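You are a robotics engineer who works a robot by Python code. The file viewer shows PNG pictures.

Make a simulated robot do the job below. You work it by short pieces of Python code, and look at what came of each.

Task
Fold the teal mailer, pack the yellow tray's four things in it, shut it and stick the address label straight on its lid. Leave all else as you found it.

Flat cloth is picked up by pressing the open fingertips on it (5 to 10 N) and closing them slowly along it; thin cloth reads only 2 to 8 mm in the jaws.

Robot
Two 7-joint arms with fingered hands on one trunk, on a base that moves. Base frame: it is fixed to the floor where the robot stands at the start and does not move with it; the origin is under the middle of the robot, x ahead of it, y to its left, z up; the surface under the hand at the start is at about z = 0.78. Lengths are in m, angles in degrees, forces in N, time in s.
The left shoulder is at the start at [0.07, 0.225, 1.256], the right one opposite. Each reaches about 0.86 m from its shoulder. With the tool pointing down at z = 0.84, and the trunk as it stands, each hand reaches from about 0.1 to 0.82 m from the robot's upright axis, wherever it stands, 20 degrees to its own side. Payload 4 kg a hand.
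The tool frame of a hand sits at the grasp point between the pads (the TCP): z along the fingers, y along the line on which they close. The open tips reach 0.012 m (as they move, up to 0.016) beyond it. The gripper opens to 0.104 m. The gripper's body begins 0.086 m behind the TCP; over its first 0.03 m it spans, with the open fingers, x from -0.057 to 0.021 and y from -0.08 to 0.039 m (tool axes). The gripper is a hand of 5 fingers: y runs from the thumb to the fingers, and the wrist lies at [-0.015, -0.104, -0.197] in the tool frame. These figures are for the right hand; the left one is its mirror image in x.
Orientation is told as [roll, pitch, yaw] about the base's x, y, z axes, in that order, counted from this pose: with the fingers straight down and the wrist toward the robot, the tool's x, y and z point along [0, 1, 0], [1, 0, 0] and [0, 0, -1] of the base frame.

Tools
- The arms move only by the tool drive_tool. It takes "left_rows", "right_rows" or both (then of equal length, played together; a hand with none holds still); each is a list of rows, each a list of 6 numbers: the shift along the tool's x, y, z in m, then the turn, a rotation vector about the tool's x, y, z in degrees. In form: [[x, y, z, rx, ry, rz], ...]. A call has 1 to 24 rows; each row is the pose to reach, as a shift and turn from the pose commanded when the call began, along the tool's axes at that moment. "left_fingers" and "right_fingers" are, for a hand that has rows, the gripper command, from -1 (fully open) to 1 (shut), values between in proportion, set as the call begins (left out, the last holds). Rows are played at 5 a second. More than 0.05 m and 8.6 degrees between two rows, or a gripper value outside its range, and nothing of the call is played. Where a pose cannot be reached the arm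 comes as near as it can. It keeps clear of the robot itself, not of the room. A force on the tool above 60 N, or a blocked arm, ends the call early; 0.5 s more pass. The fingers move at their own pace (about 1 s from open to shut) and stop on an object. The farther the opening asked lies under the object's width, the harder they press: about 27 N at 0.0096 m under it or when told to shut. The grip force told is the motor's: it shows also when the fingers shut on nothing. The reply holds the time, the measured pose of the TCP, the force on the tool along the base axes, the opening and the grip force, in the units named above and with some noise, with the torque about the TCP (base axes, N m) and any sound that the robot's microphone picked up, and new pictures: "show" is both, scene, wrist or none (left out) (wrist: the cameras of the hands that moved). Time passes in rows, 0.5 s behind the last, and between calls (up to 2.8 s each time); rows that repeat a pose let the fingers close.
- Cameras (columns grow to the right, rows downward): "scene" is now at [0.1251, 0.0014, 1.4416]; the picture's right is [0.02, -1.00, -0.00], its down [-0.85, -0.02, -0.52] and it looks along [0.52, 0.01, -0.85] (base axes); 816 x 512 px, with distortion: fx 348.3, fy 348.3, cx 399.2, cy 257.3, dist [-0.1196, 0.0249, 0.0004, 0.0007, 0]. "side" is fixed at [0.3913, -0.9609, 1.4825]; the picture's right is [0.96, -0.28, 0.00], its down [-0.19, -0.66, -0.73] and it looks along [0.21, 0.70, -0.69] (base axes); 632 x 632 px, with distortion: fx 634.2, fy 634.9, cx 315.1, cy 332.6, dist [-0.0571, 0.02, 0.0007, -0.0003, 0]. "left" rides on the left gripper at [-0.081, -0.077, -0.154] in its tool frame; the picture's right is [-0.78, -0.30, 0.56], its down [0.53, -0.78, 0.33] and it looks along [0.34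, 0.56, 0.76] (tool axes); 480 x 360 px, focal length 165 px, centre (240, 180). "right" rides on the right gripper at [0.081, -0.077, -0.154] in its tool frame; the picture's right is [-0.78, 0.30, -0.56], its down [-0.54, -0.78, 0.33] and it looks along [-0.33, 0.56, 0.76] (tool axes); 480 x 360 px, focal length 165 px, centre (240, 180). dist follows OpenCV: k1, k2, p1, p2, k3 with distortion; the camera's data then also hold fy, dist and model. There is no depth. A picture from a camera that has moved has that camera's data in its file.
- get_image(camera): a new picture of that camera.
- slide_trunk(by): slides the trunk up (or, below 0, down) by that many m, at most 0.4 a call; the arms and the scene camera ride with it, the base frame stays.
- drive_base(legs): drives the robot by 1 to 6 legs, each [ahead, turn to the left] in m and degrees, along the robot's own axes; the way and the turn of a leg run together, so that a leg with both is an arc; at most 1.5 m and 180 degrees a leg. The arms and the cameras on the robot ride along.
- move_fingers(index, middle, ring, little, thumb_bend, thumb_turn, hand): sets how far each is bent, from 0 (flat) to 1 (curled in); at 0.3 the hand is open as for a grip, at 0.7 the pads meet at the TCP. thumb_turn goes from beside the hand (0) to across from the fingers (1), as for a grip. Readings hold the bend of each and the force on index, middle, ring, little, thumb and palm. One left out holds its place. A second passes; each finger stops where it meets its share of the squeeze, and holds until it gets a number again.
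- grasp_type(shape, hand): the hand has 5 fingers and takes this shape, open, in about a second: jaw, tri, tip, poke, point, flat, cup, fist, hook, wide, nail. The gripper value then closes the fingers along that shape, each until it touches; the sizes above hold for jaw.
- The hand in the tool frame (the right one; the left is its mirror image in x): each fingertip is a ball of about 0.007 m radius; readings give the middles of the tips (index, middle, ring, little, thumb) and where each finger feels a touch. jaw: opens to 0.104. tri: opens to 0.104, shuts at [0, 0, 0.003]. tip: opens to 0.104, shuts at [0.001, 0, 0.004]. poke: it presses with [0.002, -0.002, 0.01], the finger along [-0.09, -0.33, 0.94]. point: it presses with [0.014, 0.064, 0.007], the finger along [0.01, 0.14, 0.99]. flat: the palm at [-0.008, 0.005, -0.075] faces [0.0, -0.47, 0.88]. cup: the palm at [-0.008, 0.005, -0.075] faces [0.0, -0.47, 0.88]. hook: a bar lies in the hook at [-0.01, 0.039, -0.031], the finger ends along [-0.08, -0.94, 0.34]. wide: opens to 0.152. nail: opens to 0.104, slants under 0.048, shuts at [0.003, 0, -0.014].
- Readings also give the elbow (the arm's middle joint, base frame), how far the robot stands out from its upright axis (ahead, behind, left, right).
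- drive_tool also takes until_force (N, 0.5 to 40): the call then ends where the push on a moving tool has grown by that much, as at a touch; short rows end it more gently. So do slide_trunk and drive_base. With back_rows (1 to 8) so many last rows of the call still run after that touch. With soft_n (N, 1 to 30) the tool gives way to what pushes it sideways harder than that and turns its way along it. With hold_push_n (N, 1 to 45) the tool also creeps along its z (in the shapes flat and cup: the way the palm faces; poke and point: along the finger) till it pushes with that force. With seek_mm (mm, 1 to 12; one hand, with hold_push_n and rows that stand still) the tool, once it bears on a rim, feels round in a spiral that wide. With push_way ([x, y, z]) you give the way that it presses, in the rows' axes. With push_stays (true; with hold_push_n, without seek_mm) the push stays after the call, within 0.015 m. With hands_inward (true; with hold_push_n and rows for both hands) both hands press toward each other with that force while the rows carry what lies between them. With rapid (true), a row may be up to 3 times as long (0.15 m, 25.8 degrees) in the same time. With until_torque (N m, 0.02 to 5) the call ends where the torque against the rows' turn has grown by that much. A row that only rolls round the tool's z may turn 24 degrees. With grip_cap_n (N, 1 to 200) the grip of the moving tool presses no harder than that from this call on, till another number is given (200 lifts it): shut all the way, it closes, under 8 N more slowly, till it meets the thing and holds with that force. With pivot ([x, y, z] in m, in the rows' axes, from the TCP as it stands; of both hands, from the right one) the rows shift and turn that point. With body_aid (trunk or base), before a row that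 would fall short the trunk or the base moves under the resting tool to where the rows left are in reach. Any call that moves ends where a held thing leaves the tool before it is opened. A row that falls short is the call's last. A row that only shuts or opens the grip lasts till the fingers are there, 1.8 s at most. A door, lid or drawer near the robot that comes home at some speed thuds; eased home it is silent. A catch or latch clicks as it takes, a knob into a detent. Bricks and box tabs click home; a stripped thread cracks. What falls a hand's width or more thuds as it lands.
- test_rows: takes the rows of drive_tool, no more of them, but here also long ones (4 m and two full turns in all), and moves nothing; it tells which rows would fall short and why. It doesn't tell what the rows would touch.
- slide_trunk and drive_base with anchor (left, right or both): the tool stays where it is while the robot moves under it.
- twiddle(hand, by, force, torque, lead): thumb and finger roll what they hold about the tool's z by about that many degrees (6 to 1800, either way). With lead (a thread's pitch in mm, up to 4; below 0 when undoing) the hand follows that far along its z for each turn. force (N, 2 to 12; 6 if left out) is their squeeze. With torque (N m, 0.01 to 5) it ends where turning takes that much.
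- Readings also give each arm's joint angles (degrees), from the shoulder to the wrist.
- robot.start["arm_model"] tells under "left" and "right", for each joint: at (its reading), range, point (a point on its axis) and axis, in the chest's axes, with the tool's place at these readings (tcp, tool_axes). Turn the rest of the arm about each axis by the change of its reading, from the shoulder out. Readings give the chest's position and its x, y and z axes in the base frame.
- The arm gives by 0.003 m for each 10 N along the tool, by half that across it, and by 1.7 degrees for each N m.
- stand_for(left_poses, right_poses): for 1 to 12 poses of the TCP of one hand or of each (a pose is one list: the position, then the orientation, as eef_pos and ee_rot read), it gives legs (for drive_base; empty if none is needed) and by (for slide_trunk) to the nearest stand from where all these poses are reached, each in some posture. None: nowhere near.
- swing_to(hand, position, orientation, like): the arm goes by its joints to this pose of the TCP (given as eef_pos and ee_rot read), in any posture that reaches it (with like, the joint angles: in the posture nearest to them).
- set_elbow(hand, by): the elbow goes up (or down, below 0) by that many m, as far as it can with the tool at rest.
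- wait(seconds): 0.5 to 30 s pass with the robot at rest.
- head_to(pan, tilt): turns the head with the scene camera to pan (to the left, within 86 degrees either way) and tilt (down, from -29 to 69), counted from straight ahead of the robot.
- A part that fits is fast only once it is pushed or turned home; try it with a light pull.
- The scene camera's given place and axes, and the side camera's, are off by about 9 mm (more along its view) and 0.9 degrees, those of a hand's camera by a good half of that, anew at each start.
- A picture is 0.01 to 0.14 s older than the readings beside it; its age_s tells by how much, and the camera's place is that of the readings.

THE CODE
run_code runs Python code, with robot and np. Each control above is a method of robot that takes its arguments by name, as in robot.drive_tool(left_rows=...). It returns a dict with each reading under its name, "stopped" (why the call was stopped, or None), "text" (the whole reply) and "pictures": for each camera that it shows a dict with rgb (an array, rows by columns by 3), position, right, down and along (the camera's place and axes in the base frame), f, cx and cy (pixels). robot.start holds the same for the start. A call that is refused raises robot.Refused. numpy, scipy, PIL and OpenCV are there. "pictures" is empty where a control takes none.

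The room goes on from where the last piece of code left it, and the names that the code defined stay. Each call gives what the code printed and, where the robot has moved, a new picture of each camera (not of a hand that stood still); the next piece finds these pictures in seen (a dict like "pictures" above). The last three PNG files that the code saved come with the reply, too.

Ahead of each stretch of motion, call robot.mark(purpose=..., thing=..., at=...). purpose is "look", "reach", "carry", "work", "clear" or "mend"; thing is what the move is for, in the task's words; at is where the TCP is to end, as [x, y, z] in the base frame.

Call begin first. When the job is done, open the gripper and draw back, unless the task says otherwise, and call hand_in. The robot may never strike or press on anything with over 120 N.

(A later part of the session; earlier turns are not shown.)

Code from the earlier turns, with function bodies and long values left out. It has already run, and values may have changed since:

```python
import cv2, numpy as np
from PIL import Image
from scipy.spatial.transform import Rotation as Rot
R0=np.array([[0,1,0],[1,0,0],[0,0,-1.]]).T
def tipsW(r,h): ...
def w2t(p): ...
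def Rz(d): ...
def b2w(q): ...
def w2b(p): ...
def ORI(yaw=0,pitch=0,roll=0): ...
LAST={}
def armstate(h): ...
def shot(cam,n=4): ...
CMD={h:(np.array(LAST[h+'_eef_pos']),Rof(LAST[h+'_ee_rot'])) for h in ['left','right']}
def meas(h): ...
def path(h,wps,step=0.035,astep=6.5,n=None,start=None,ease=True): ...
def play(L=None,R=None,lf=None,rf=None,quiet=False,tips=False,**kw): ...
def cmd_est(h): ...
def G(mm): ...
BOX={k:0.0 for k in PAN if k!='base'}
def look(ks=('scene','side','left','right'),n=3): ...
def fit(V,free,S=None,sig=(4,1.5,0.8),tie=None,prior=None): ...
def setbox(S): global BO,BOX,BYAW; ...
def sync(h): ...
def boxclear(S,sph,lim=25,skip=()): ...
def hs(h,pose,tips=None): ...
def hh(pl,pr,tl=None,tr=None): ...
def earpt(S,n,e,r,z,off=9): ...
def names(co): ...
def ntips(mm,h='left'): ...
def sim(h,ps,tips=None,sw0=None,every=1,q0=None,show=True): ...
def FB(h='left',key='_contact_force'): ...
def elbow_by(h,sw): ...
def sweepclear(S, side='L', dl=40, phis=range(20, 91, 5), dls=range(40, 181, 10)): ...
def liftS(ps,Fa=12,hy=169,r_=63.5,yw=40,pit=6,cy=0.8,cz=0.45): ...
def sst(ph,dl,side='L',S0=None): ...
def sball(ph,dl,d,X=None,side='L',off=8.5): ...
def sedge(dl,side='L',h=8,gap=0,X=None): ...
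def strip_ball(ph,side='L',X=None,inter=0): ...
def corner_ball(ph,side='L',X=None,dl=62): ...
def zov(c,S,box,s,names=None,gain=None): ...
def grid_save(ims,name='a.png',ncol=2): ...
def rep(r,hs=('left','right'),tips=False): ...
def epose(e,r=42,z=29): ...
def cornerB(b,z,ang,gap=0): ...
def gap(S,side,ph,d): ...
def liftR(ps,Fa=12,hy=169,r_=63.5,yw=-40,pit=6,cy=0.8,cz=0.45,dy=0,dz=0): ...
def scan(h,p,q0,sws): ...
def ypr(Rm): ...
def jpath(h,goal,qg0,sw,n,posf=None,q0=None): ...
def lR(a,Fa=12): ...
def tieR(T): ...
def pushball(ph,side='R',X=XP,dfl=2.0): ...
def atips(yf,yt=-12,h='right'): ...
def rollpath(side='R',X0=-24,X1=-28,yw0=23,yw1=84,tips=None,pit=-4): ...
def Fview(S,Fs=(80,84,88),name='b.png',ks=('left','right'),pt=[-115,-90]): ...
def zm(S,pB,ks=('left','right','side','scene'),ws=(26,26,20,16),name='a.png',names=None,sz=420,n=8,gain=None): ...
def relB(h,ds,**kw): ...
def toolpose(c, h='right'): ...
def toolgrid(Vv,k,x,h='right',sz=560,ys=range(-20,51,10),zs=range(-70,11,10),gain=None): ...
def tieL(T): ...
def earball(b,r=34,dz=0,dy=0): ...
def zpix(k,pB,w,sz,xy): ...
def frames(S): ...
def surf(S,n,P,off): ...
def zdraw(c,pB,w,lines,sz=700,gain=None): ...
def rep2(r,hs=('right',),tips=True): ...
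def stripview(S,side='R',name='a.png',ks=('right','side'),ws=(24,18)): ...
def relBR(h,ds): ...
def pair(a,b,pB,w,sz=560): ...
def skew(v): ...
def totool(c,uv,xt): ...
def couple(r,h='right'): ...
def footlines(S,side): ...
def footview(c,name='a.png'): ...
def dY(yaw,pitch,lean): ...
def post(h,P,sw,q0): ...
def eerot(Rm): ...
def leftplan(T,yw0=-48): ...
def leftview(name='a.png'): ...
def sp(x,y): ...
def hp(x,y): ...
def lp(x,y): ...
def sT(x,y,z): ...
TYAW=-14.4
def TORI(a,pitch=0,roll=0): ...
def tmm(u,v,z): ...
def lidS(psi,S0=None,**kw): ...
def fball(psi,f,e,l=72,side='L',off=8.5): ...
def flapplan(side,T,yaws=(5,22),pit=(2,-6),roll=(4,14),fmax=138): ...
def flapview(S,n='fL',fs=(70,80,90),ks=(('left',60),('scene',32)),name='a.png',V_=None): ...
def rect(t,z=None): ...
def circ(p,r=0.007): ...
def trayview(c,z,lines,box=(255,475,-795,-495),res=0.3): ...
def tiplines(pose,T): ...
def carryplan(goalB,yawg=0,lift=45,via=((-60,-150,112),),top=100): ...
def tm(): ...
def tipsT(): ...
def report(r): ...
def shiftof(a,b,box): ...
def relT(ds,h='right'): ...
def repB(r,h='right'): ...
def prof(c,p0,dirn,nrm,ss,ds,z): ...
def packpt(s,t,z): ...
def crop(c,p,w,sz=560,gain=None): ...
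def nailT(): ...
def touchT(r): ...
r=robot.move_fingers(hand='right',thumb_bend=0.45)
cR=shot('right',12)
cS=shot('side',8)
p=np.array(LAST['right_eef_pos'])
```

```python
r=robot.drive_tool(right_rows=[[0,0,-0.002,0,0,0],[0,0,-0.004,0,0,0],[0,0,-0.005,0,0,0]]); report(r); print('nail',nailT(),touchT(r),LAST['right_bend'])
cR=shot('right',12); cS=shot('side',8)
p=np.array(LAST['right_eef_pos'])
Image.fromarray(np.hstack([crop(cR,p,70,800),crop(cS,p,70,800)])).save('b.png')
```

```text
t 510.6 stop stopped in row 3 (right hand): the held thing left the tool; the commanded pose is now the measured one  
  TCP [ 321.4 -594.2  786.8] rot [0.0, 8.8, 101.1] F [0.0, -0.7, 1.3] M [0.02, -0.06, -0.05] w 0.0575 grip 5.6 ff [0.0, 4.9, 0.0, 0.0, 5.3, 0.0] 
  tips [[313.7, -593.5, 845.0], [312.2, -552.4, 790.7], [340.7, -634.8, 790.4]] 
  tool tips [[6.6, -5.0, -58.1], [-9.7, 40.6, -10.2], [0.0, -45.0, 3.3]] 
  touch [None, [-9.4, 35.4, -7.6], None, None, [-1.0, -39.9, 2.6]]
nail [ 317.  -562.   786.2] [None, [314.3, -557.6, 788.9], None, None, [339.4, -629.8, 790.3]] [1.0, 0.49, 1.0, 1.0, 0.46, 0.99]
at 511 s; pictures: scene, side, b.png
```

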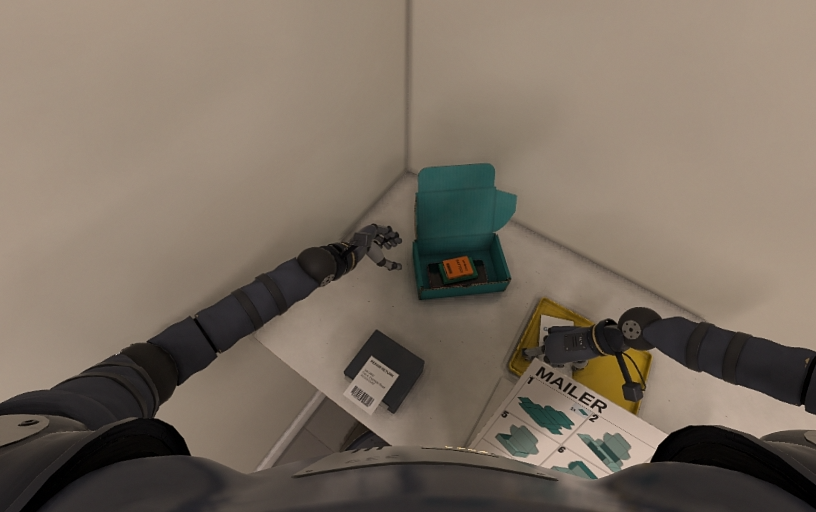

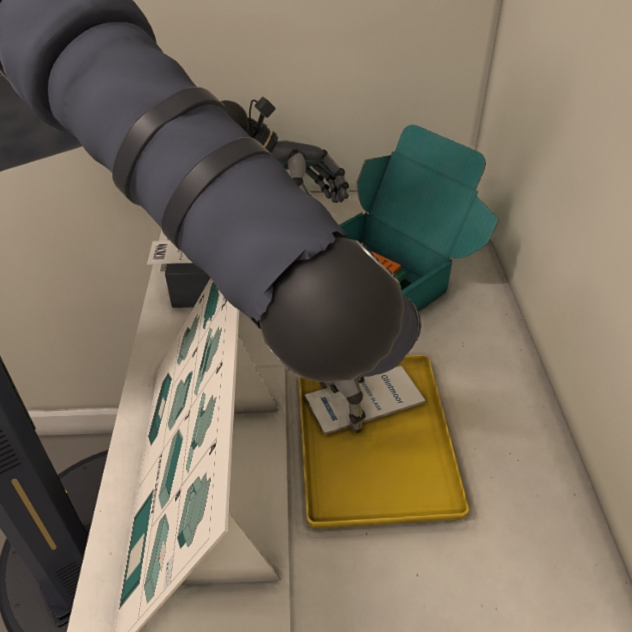

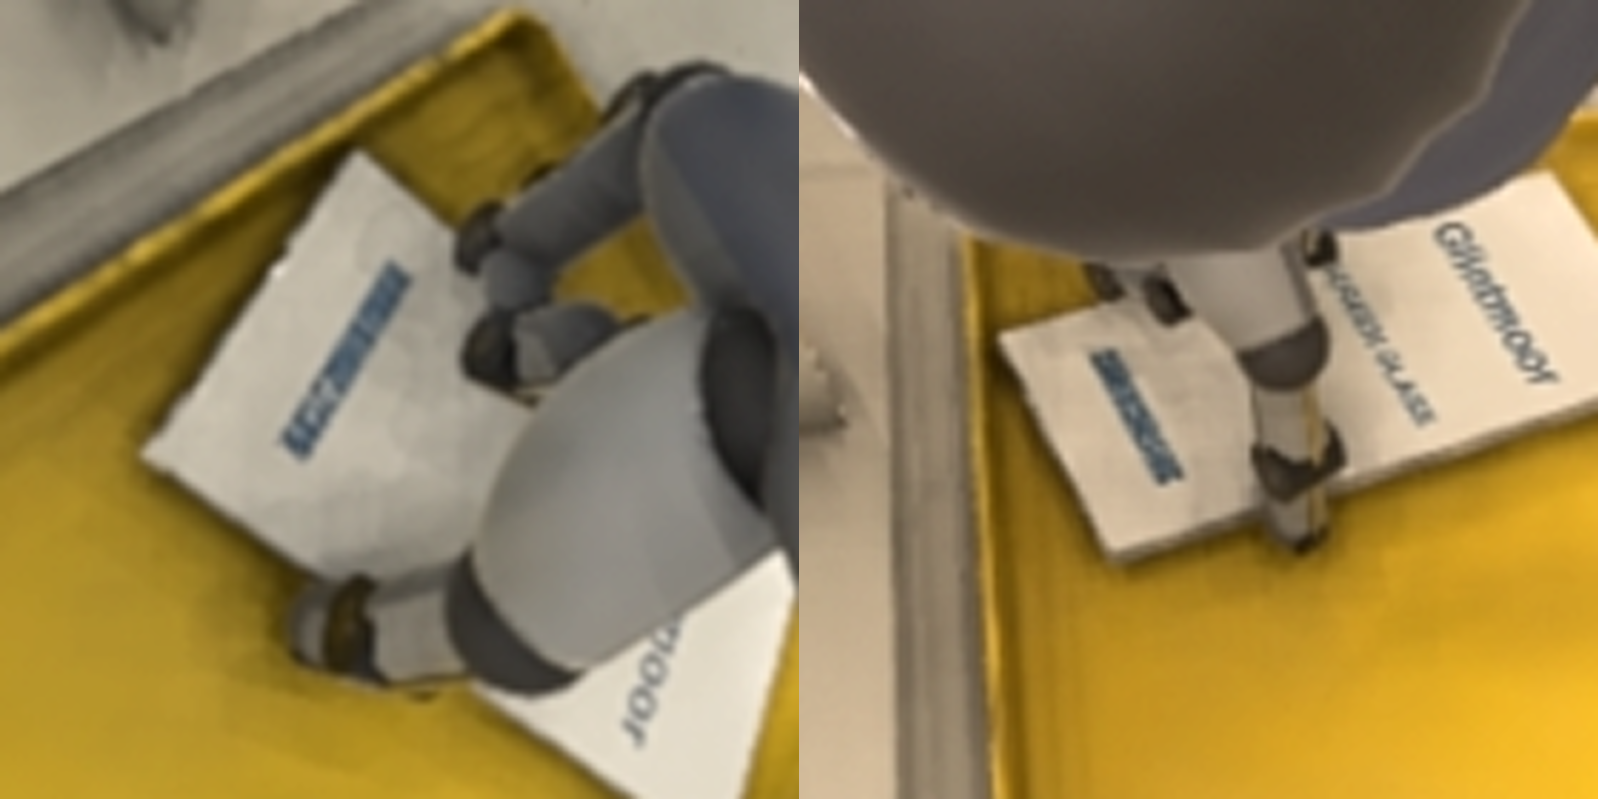

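```python
robot.mark(purpose='work',thing='screen glass',at=list(map(float,tmm(294.5,-594,798.5))))
r=robot.drive_tool(right_rows=relT([(0,0,7,-0.8,0,0),(-1,0,15,-2,0,0),(-15,0,18,-3,0,0),(-26,0,15,-2.5,0,0),(-27,0,11.5,-1.5,0,0)])); report(r); print('nail',nailT(),touchT(r),LAST['right_bend'])
cR=shot('right',12); cS=shot('side',8)
p=np.array(LAST['right_eef_pos'])
Image.fromarray(np.hstack([crop(cR,p,80,800),crop(cS,p,80,800)])).save('b.png')
```

```text
t 512.1 stop None  
  TCP [ 295.4 -595.5  797.8] rot [-0.1, 7.0, 101.1] F [-0.9, -0.5, 2.0] M [0.06, 0.0, -0.01] w 0.0571 grip 5.6 ff [0.0, 5.2, 0.1, 0.1, 5.2, 0.0] 
  tips [[288.4, -596.4, 856.1], [286.2, -553.8, 803.0], [311.3, -636.0, 799.5]] 
  tool tips [[6.6, -5.0, -58.1], [-9.7, 40.6, -10.2], [3.1, -43.3, 3.6]] 
  touch [None, [-6.5, 36.7, -3.7], None, None, [2.9, -37.5, 0.8]]
nail [ 291.  -563.2  798.1] [None, [285.3, -559.4, 797.0], None, None, [308.8, -630.4, 801.6]] [1.0, 0.49, 1.0, 1.0, 0.48, 0.98]
at 512 s; pictures: scene, right, side, b.png
```

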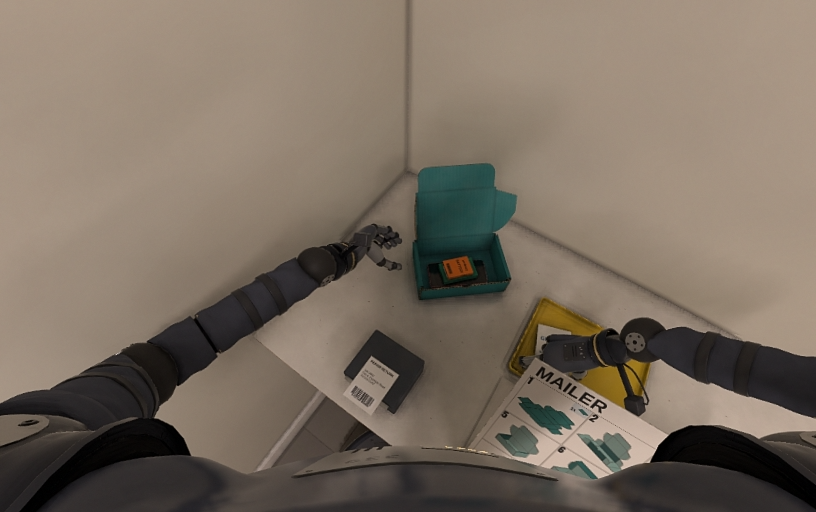

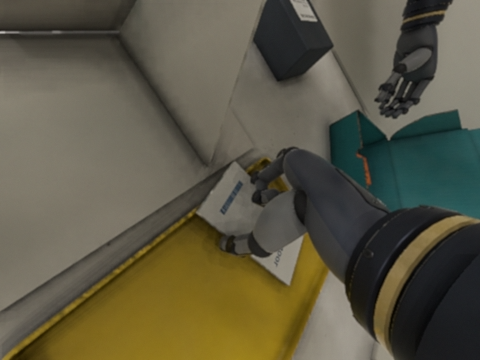

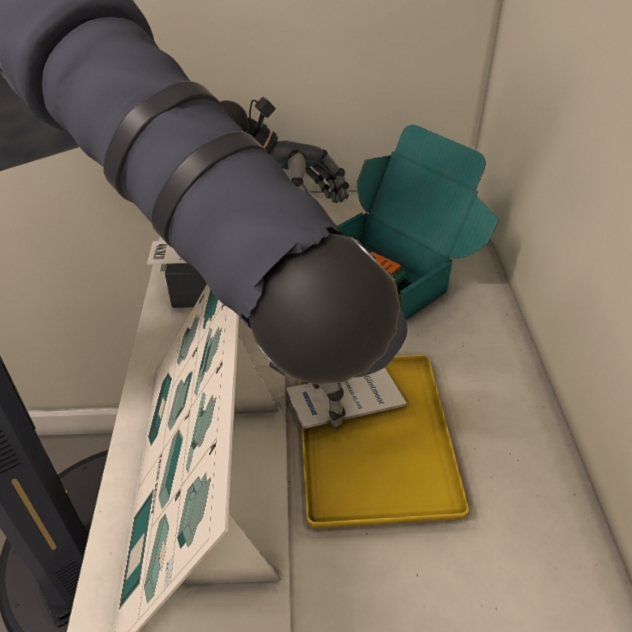

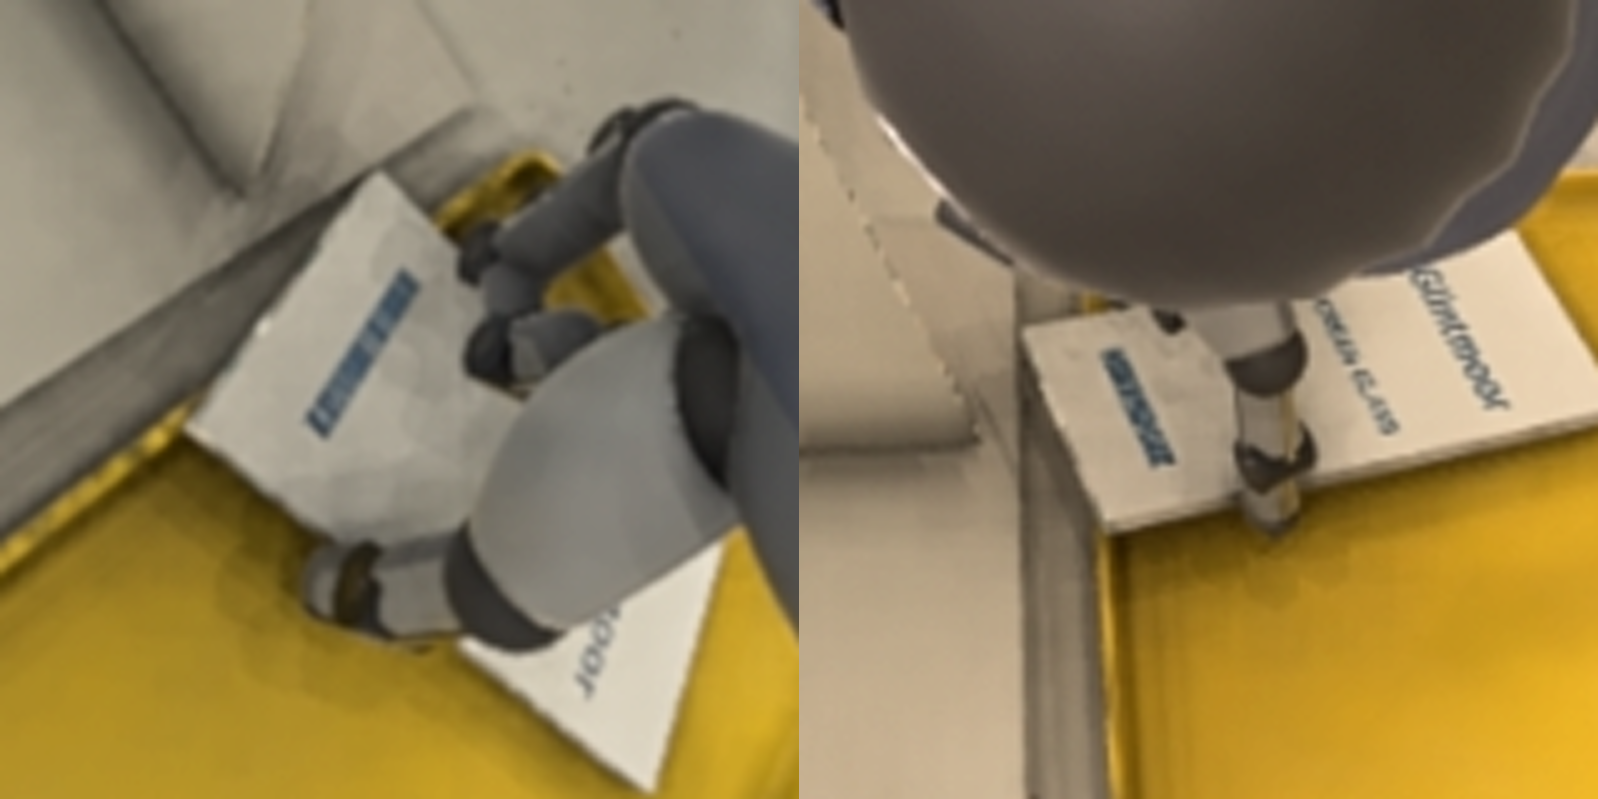

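```python
r=robot.move_fingers(hand='right',thumb_bend=0.28); report(r)
sync('right'); p0,Ra=CMD['right']
Rg=TORI(107,0)
P=path('right',[(p0+Ra@np.array([0,0.003,-0.009]),Ra),(tmm(316,-591,826),Rg)],step=0.013)
o=sim('right',P,every=9)
robot.mark(purpose='reach',thing='screen glass',at=list(map(float,tmm(318,-590,796))))
r=play(R=P,quiet=True); report(r)
if not r['stopped']:
    r=robot.grasp_type(shape='tri',hand='right'); report(r)
cR=shot('right',12); cS=shot('side',8)
p=np.array(LAST['right_eef_pos'])
Image.fromarray(np.hstack([crop(cR,p-[0,0,0.03],80,800),crop(cS,p-[0,0,0.03],80,800)])).save('b.png')
Image.fromarray(trayview(cR,795,[],box=(225,480,-690,-490),res=0.25)).save('a.png')
```

```text
t 513.3 stop None  
  TCP [ 295.2 -594.5  797.3] rot [-0.1, 7.0, 101.1] F [0.3, -0.3, 0.1] M [-0.01, 0.01, 0.01] w 0.0666 grip 0.1 ff [0.0, 0.0, 0.1, 0.0, 0.1, 0.0] 
  tips [[288.3, -595.4, 855.6], [287.4, -552.3, 803.5], [321.7, -649.5, 804.3]] 
  tool tips [[6.6, -5.0, -58.1], [-11.1, 40.4, -11.2], [-0.2, -61.5, 0.5]] 
  touch []
   0 [-276. -147.   25.] e0.000 q [22, 70, -74, 103, 87, -30, -65] sw111 arm ('board', 76) hand ('board', 41)
   3 [-259. -161.   46.] e0.000 q [18, 73, -69, 102, 109, -26, -79] sw114 arm ('board', 91) hand ('board', 49)
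t 514.5 stop None  
  TCP [ 317.7 -593.   826.2] rot [0.0, 0.2, 92.4] F [0.1, 0.6, 0.0] M [-0.01, -0.01, 0.04] w 0.0663 grip 0.0 ff [0.0, 0.0, 0.1, 0.1, 0.0, 0.0] 
  tips [[312.7, -599.5, 884.3], [316.6, -551.1, 837.3], [335.4, -652.1, 824.9]] 
  tool tips [[6.6, -5.0, -58.1], [-11.1, 40.4, -11.2], [0.1, -61.7, 1.5]] 
  touch []
t 515.4 stop None  
  TCP [ 317.3 -592.6  825.9] rot [0.0, 0.2, 92.5] F [0.4, -0.1, 1.1] M [-0.01, -0.02, -0.03] w 0.1028 grip 0.1 ff [0.0, 0.1, 0.0, 0.1, 0.0, 0.0] 
  tips [[294.8, -544.6, 820.3], [308.4, -533.3, 821.2], [334.7, -649.3, 823.7]] 
  tool tips [[7.6, 52.5, 5.4], [-8.7, 59.3, 4.5], [-0.1, -59.3, 2.4]] 
  touch []
at 515 s; pictures: scene, right, side, b.png, a.png
```

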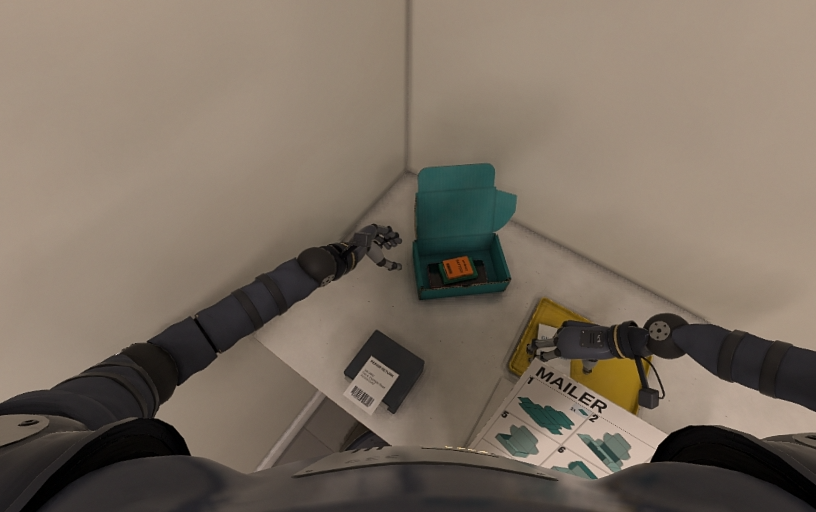

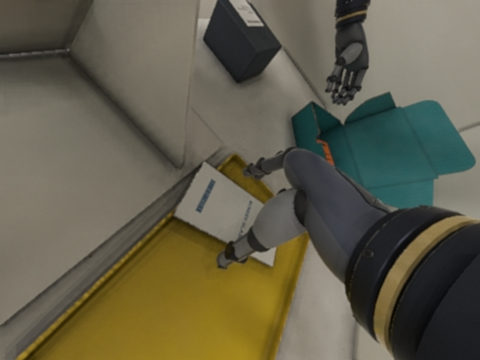

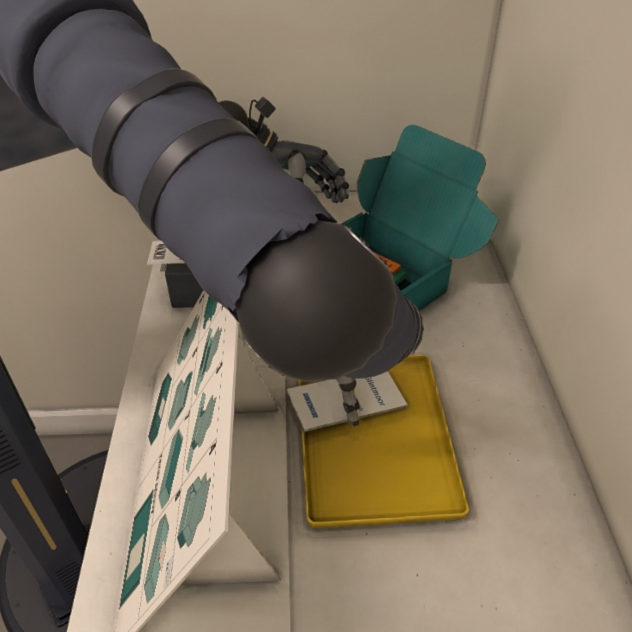

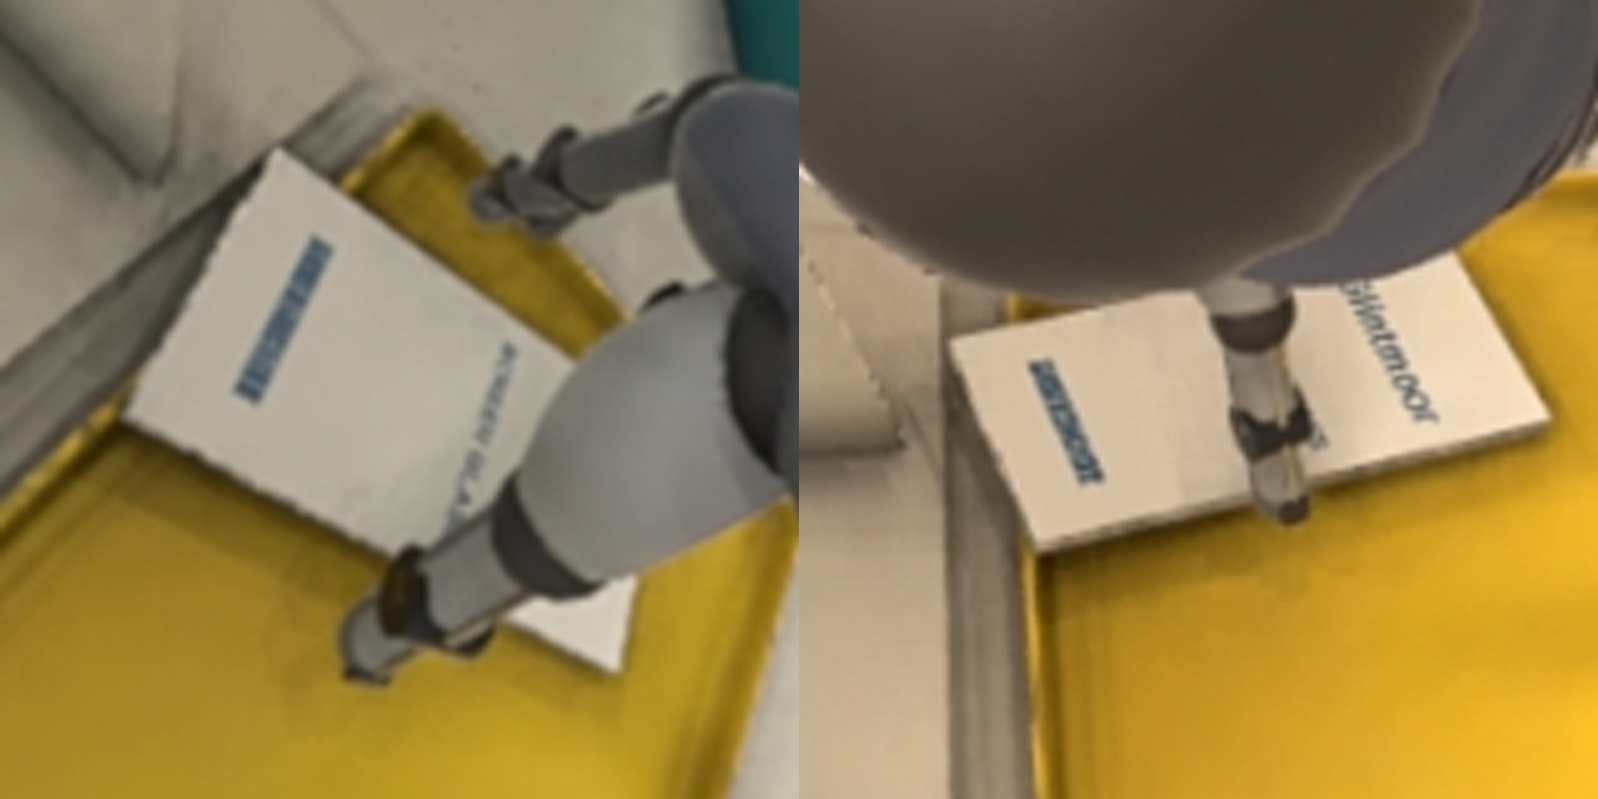

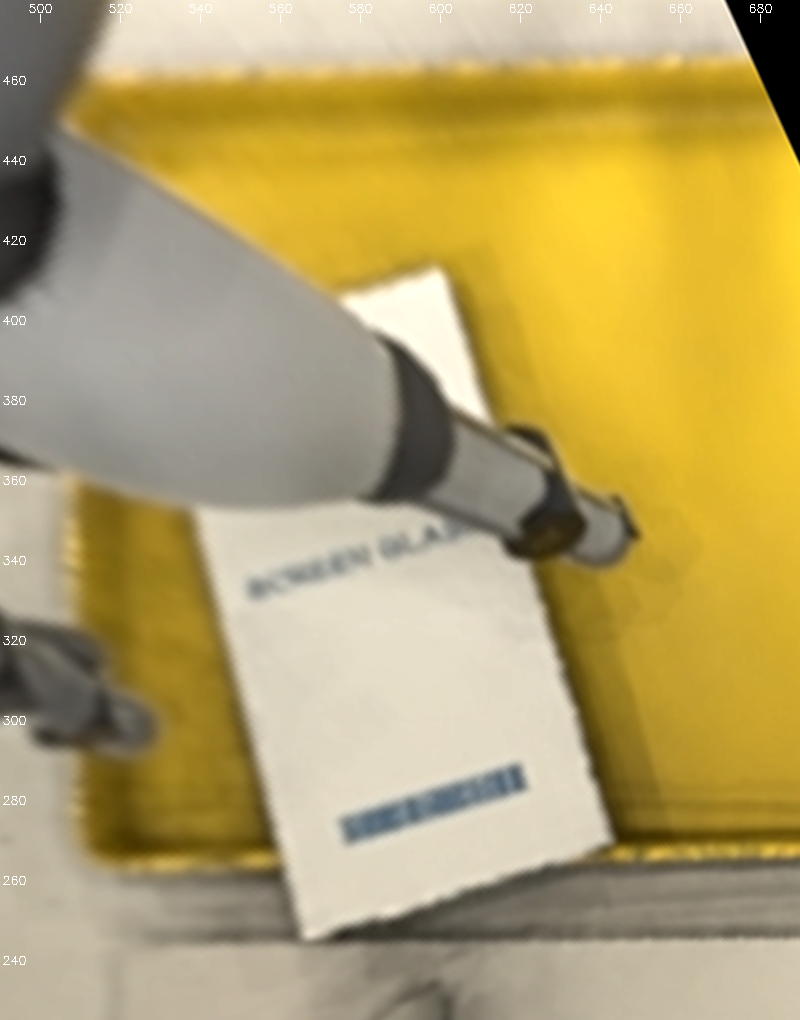

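```python
oc=w2t(cR['position'])*1000
def unpar(u,v,z0,zf):
    p=np.array([u,v,z0],float)
    for i in range(5):
        z=zf(p[0]); q=oc+(np.array([u,v,z0])-oc)*(z-oc[2])/(z0-oc[2]); p=q
    return p
zf=lambda u:788.7+12*(1-(u-269)/150)
C=[unpar(u,v,795,zf) for u,v in ((245.5,-566),(269,-643.5),(413.5,-600))]
print(np.round(C,1)); e1=C[2]-C[1]; e2=C[0]-C[1]; print(np.linalg.norm(e1),np.linalg.norm(e2),np.degrees(np.arctan2(e1[1],e1[0])),np.degrees(np.arctan2(e2[1],e2[0])))
ctr=(C[0]+C[2])/2; e1/=np.linalg.norm(e1); e2-=e1*(e1@e2); e2/=np.linalg.norm(e2); nz=np.cross(e1,e2); print(ctr,e1,e2,nz)
# tool frame aligned with the pack
Mt=np.stack([-e1,e2,-nz],1); Rp=Rz(TYAW)@Mt; print(np.round(Rot.from_matrix(Rz(-TYAW)@Rp@R0.T).as_euler('ZYX',degrees=True),1))
for s in (-10,-15,-20):
    c0=ctr+e1*s; print(s,'top z left/right',np.round([(c0+e2*38)[2],(c0-e2*38)[2]],1),np.round(c0,1))
L_=[(np.array([tmm(*q) for q in (C[0],C[1],C[2],C[0]+C[2]-C[1],C[0])]),(255,0,0))]
cS=shot('side',10); Image.fromarray(zdraw(cS,w2b(tmm(*ctr)),75,L_,sz=750,gain=1.3)).save('a.png')
```

```text
[[ 246.2 -571.1  802.5]
 [ 268.8 -645.   800.7]
 [ 418.5 -596.9  788.7]]
157.67773180173432 77.34413332539226 17.834033283608008 107.01588397898766
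[ 332.32988633 -583.990215    795.63361215] [ 0.94919909  0.30537654 -0.07593589] [-0.304404    0.95223168  0.02435232] [ 7.97451855e-02 -1.13416956e-08  9.96815281e-01]
[107.7  -1.4   4.4]
-10 top z left/right [797.3 795.5] [ 322.8 -587.   796.4]
-15 top z left/right [797.7 795.8] [ 318.1 -588.6  796.8]
-20 top z left/right [798.1 796.2] [ 313.3 -590.1  797.2]
at 515 s; pictures: a.png
```

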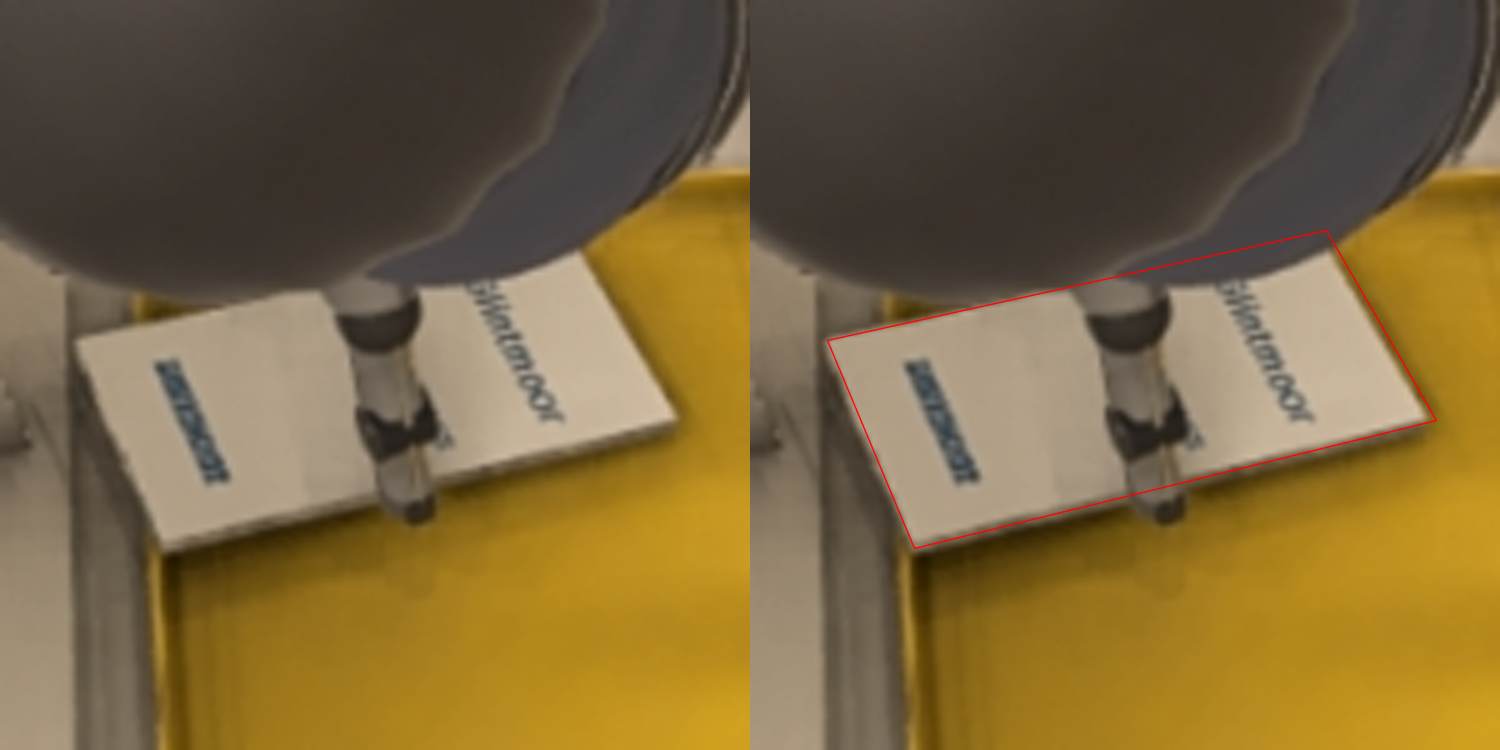

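```python
sync('right')
Rg=TORI(107.5,-2.2,4.4)
c0=ctr+e1*-12
P=path('right',[(tmm(c0[0]+1,c0[1],812),Rg),(tmm(c0[0]+0.4,c0[1],800),Rg)],step=0.011)
o=sim('right',P,every=9)
r=play(R=P,rf=G(89),grip_cap_n=14,quiet=True); report(r)
if not r['stopped'] and max(LAST['right_finger forces'])<0.6:
    r=robot.drive_tool(right_rows=relT([(0,0,-2*i) for i in range(1,5)]),until_force=2.2); report(r); print(touchT(r))
cR=shot('right',10)
Image.fromarray(trayview(cR,796,[(circ(np.r_[p[:2],0.796],0.007),(0,255,255)) for p in tipsW(LAST,'right')[[0,1,4]]],box=(225,480,-690,-490),res=0.25)).save('a.png')
```

```text
0 [-254. -163.   39.] e0.000 q [18, 71, -67, 98, 113, -30, -84] sw112 arm ('board', 95) hand ('board', 63)
   2 [-253. -162.   20.] e0.000 q [17, 67, -66, 92, 117, -33, -89] sw111 arm ('board', 88) hand ('board', 79)
t 516.5 stop None  
  TCP [ 321.1 -586.8  800.9] rot [4.7, -2.1, 93.1] F [0.3, -0.6, -0.1] M [0.01, -0.03, -0.03] w 0.0902 grip 0.1 ff [0.1, 0.1, 0.0, 0.0, 0.0, 0.0] 
  tips [[296.9, -542.4, 797.1], [313.9, -533.8, 798.2], [336.2, -635.8, 796.2]] 
  tool tips [[9.3, 49.4, 6.4], [-9.4, 52.6, 3.9], [0.1, -51.4, 2.8]] 
  touch []
t 517.9 stop stopped in row 4 (right hand): the force on the tool changed by as much as was asked; the commanded pose now lies on the row's line, as far along as the tool got  
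  TCP [ 320.  -586.8  796.4] rot [4.6, -2.0, 93.1] F [0.2, 0.5, 0.8] M [-0.02, 0.0, -0.01] w 0.0902 grip 0.2 ff [0.1, 0.0, 0.0, 0.0, 0.4, 0.0] 
  tips [[296.9, -541.8, 792.8], [312.8, -533.7, 793.6], [335.1, -635.8, 791.8]] 
  tool tips [[8.0, 49.7, 6.0], [-9.4, 52.6, 3.9], [0.1, -51.4, 2.8]] 
  touch [None, None, None, None, [-0.6, -55.1, 9.1]]
[None, None, None, None, [336.3, -639.0, 785.4]]
at 518 s; pictures: scene, right, side, a.png
```

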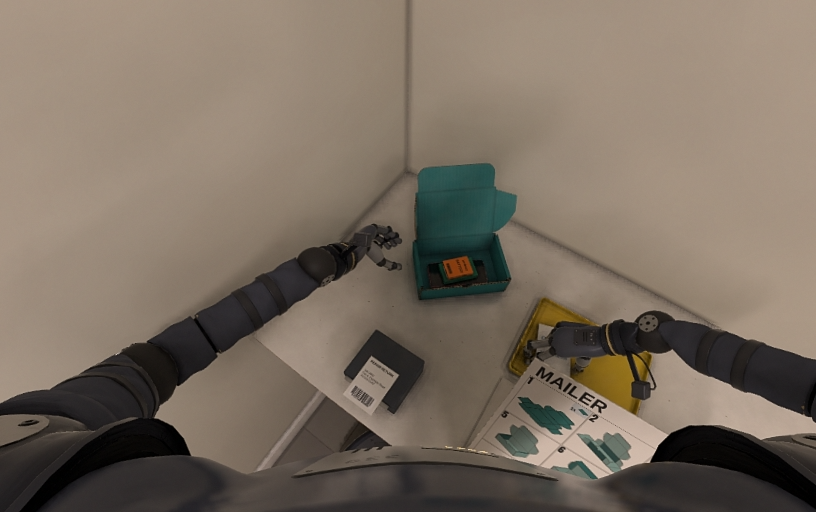

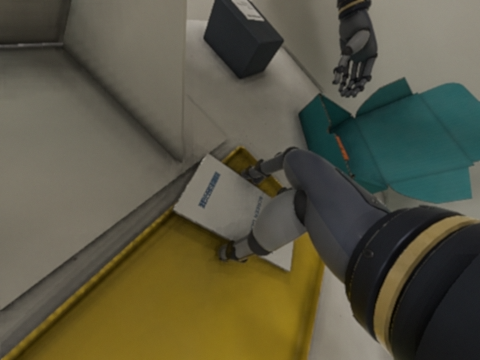

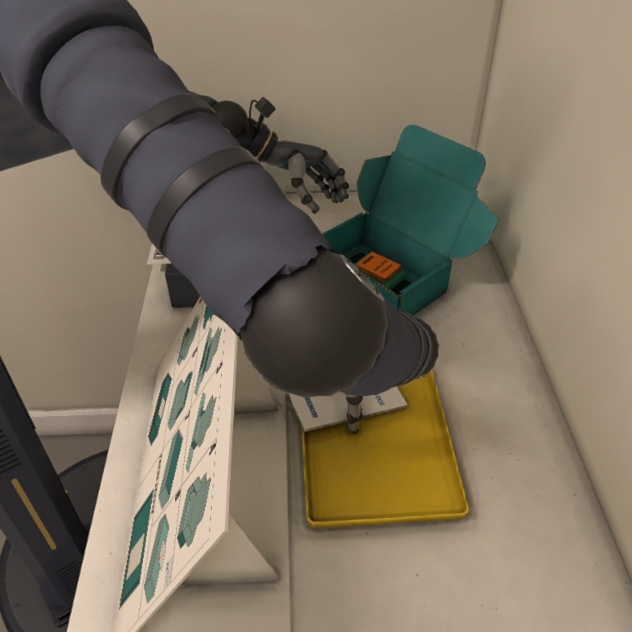

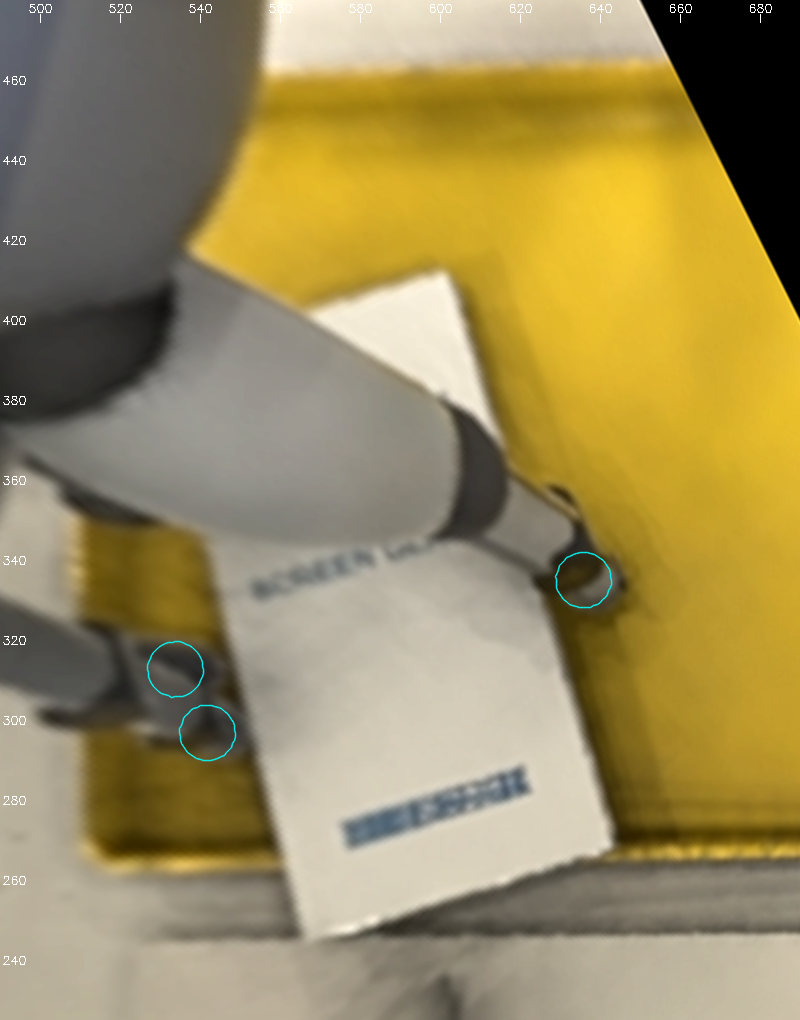

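```python
r=robot.drive_tool(right_rows=[[0,0,-0.0006,0,0,0]]*2,right_fingers=1.0,grip_cap_n=14); report(r)
if sum(LAST['right_finger forces'][:2])<9: r=robot.wait(seconds=0.5); report(r)
cR=shot('right',10); cS=shot('side',8); p=np.array(LAST['right_eef_pos'])
Image.fromarray(np.hstack([crop(cR,p,80,800),crop(cS,p,80,800)])).save('b.png')
V=look(('scene','left')); S=fit(V,['x','y','yaw','lid'],BOX)
print(LAST['right_joint angles'],armstate('right'))
CMD['right']=cmd_est('right'); p0,Ra=CMD['right']; y0=ypr(Ra)[0]; print(w2b(p0),ypr(Ra))
def packcarry(YE=0):
    P=[(p0+[0,0,z],Ra) for z in (0.004,0.013)]
    wp=[(p0+np.array([0.004,0,0.040]),ORI(y0-2,-1.5,2.5)),(b2w((-175,-150,92)),ORI(YE+(y0-YE)*0.78,-0.8,0)),(b2w((-95,-105,108)),ORI(YE+(y0-YE)*0.45,-0.8,0)),(b2w((-35,-35,108)),ORI(YE+(y0-YE)*0.14,-0.8)),(b2w((-4,9,99)),ORI(YE,-0.8)),(b2w((-2,12,82)),ORI(YE,-0.8))]
    return P+path('right',wp,step=0.036,astep=6,start=P[-1])
P=packcarry()
o=sim('right',P+[(b2w((-2,12,40)),ORI(0,-0.8))],every=3); print(len(P))
for z in (70,55,40): print(z,boxclear(BOX,hs('right',(b2w((-2,12,z)),ORI(0))),25),hh(meas('left'),(b2w((-2,12,z)),ORI(0))))
```

```text
t 519.6 stop None  
  TCP [ 320.3 -586.   796.8] rot [4.5, -1.9, 93.2] F [-0.7, 0.4, 1.8] M [-0.09, 0.02, -0.01] w 0.075 grip 13.9 ff [2.1, 9.5, 0.0, 0.0, 13.5, 0.0] 
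  tips [[297.9, -544.5, 793.4], [315.6, -541.1, 793.1], [331.6, -625.0, 792.9]] 
  tool tips [[8.4, 46.1, 5.6], [-9.5, 44.0, 4.4], [0.8, -40.7, 2.6]] 
  touch [[9.3, 40.5, -0.1], [-8.6, 39.0, 5.3], None, None, [-0.1, -37.1, 4.0]]
fit {'x': 746.7, 'y': -141.4, 'yaw': 25.8, 'lid': -25.2} sd [0.3 0.2 0.1 0.2] rms 0.050
[16.5, 67.1, -65.8, 91.9, 116.2, -33.4, -87.7] (np.float64(110.62305727228124), {'wall': 586, 'back': 211, 'board': 87, 'disp': 369})
[-252.43951702 -160.45525026   16.27205664] [67.3 -1.9  4.5]
   0 [-252. -160.   20.] e0.000 q [17, 67, -66, 92, 116, -34, -87] sw110 arm ('board', 88) hand ('board', 78)
   3 [-237. -162.   69.] e0.000 q [20, 74, -67, 103, 110, -28, -74] sw111 arm ('board', 108) hand ('board', 51)
   6 [-158. -143.   97.] e0.000 q [31, 69, -70, 104, 83, -26, -34] sw100 arm ('board', 130) hand ('board', 67)
   9 [ -97. -107.  108.] e0.000 q [31, 60, -65, 105, 49, -34, 11] sw86 arm ('board', 122) hand ('board', 70)
   12 [-50. -54. 108.] e0.000 q [29, 45, -58, 103, 27, -50, 36] sw68 arm ('board', 80) hand ('board', 119)
   15 [ -6.   7. 101.] e0.000 q [31, 29, -57, 94, 13, -63, 49] sw53 arm ('board', 41) hand ('board', 141)
   17 [-2. 12. 40.] e0.000 q [28, 24, -58, 83, 8, -54, 52] sw51 arm ('board', 18) hand ('board', 144)
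17
70 {'F': (18, 'thtip'), 'B': (12, 'idxtip'), 'lid': (12, 'idxtip')} (71, 'cam', 'cam')
55 {'F': (16, 'thtip'), 'B': (8, 'mid'), 'lid': (8, 'mid')} (76, 'cam', 'cam')
40 {'base': (25, 'idxtip'), 'F': (14, 'thtip'), 'B': (4, 'mid'), 'lid': (4, 'mid')} (82, 'cam', 'cam')
at 520 s; pictures: scene, right, side, b.png
```

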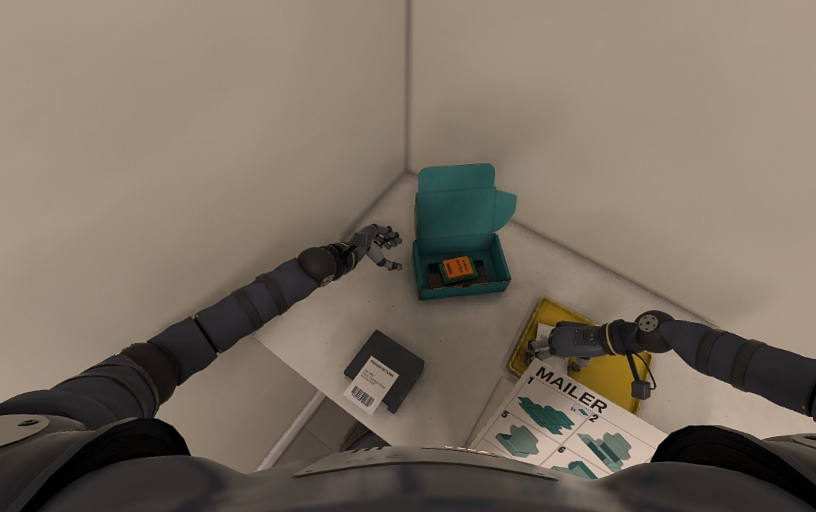

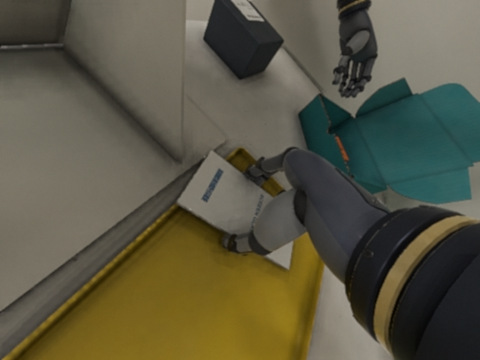

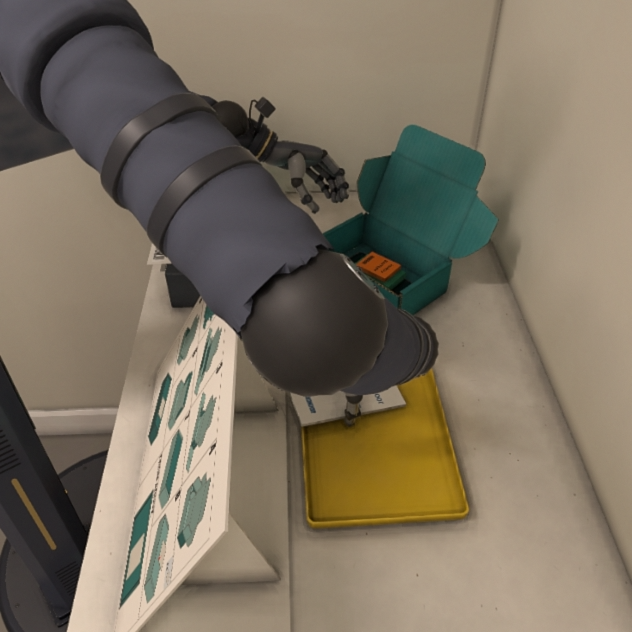

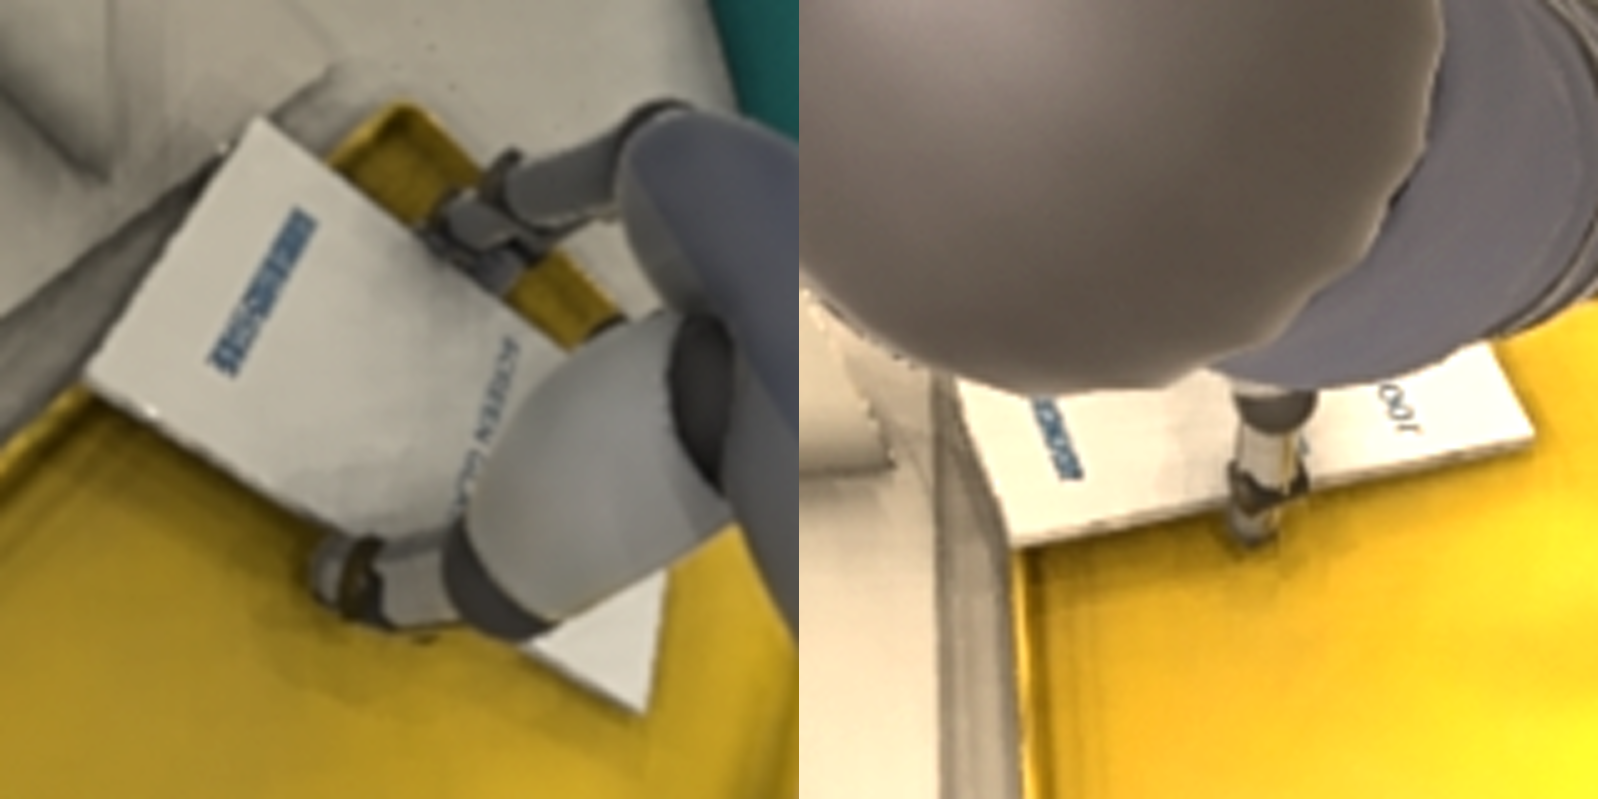

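```python
setbox(dict(BOX,x=746.7,y=-141.6,yaw=25.8,lid=-25))
print([(s,round(elbow_by('right',s),3)) for s in (118,122,126)])
robot.mark(purpose='carry',thing='screen glass',at=list(map(float,b2w((-2,12,40)))))
r=robot.set_elbow(hand='right',by=0.032); report(r); print(LAST['right_joint angles'],armstate('right'))
CMD['right']=cmd_est('right'); p0,Ra=CMD['right']; y0=ypr(Ra)[0]
P=packcarry(2)
o=sim('right',P+[(b2w((-2,12,40)),ORI(2,-0.8))],every=3); print(len(P))
```

```text
[(118, 0.016), (122, 0.024), (126, 0.032)]
t 520.9 stop None  
  TCP [ 320.4 -586.3  796.8] rot [4.5, -1.9, 93.2] F [-0.9, -0.5, 2.2] M [-0.17, -0.02, -0.03] w 0.0747 grip 14.1 ff [2.0, 9.8, 0.0, 0.0, 14.9, 0.0] 
  tips [[298.0, -544.9, 793.4], [315.7, -541.5, 793.1], [332.5, -625.0, 792.2]] 
  tool tips [[8.4, 46.1, 5.6], [-9.5, 44.0, 4.4], [-0.1, -40.6, 3.3]] 
  touch [[9.3, 39.3, 0.9], [-8.4, 40.7, 3.5], None, None, [-1.5, -36.9, 5.2]]
[40.8, 68.5, -97.9, 92.0, 135.3, -25.4, -99.4] (np.float64(123.9309041283524), {'wall': 586, 'back': 211, 'board': 107, 'disp': 369})
   0 [-252. -161.   20.] e0.000 q [41, 69, -98, 92, 135, -26, -99] sw123 arm ('board', 108) hand ('board', 78)
   3 [-238. -163.   68.] e0.000 q [50, 75, -103, 102, 125, -20, -84] sw122 arm ('board', 119) hand ('board', 51)
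   6 [-159. -144.   96.] e0.000 q [70, 68, -118, 104, 95, -12, -36] sw118 arm ('board', 146) hand ('board', 67)
   9 [ -98. -108.  108.] e0.000 q [58, 62, -99, 105, 44, -23, 28] sw104 arm ('board', 141) hand ('board', 70)
   12 [-50. -55. 108.] e0.000 q [50, 50, -86, 103, 27, -42, 53] sw88 arm ('board', 117) hand ('board', 117)
   15 [ -6.   7. 101.] e0.000 q [49, 35, -82, 94, 20, -56, 66] sw76 arm ('board', 100) hand ('board', 142)
   17 [-2. 12. 40.] e0.000 q [44, 30, -83, 83, 14, -50, 69] sw75 arm ('board', 78) hand ('board', 145)
17
at 521 s; pictures: scene, side
```

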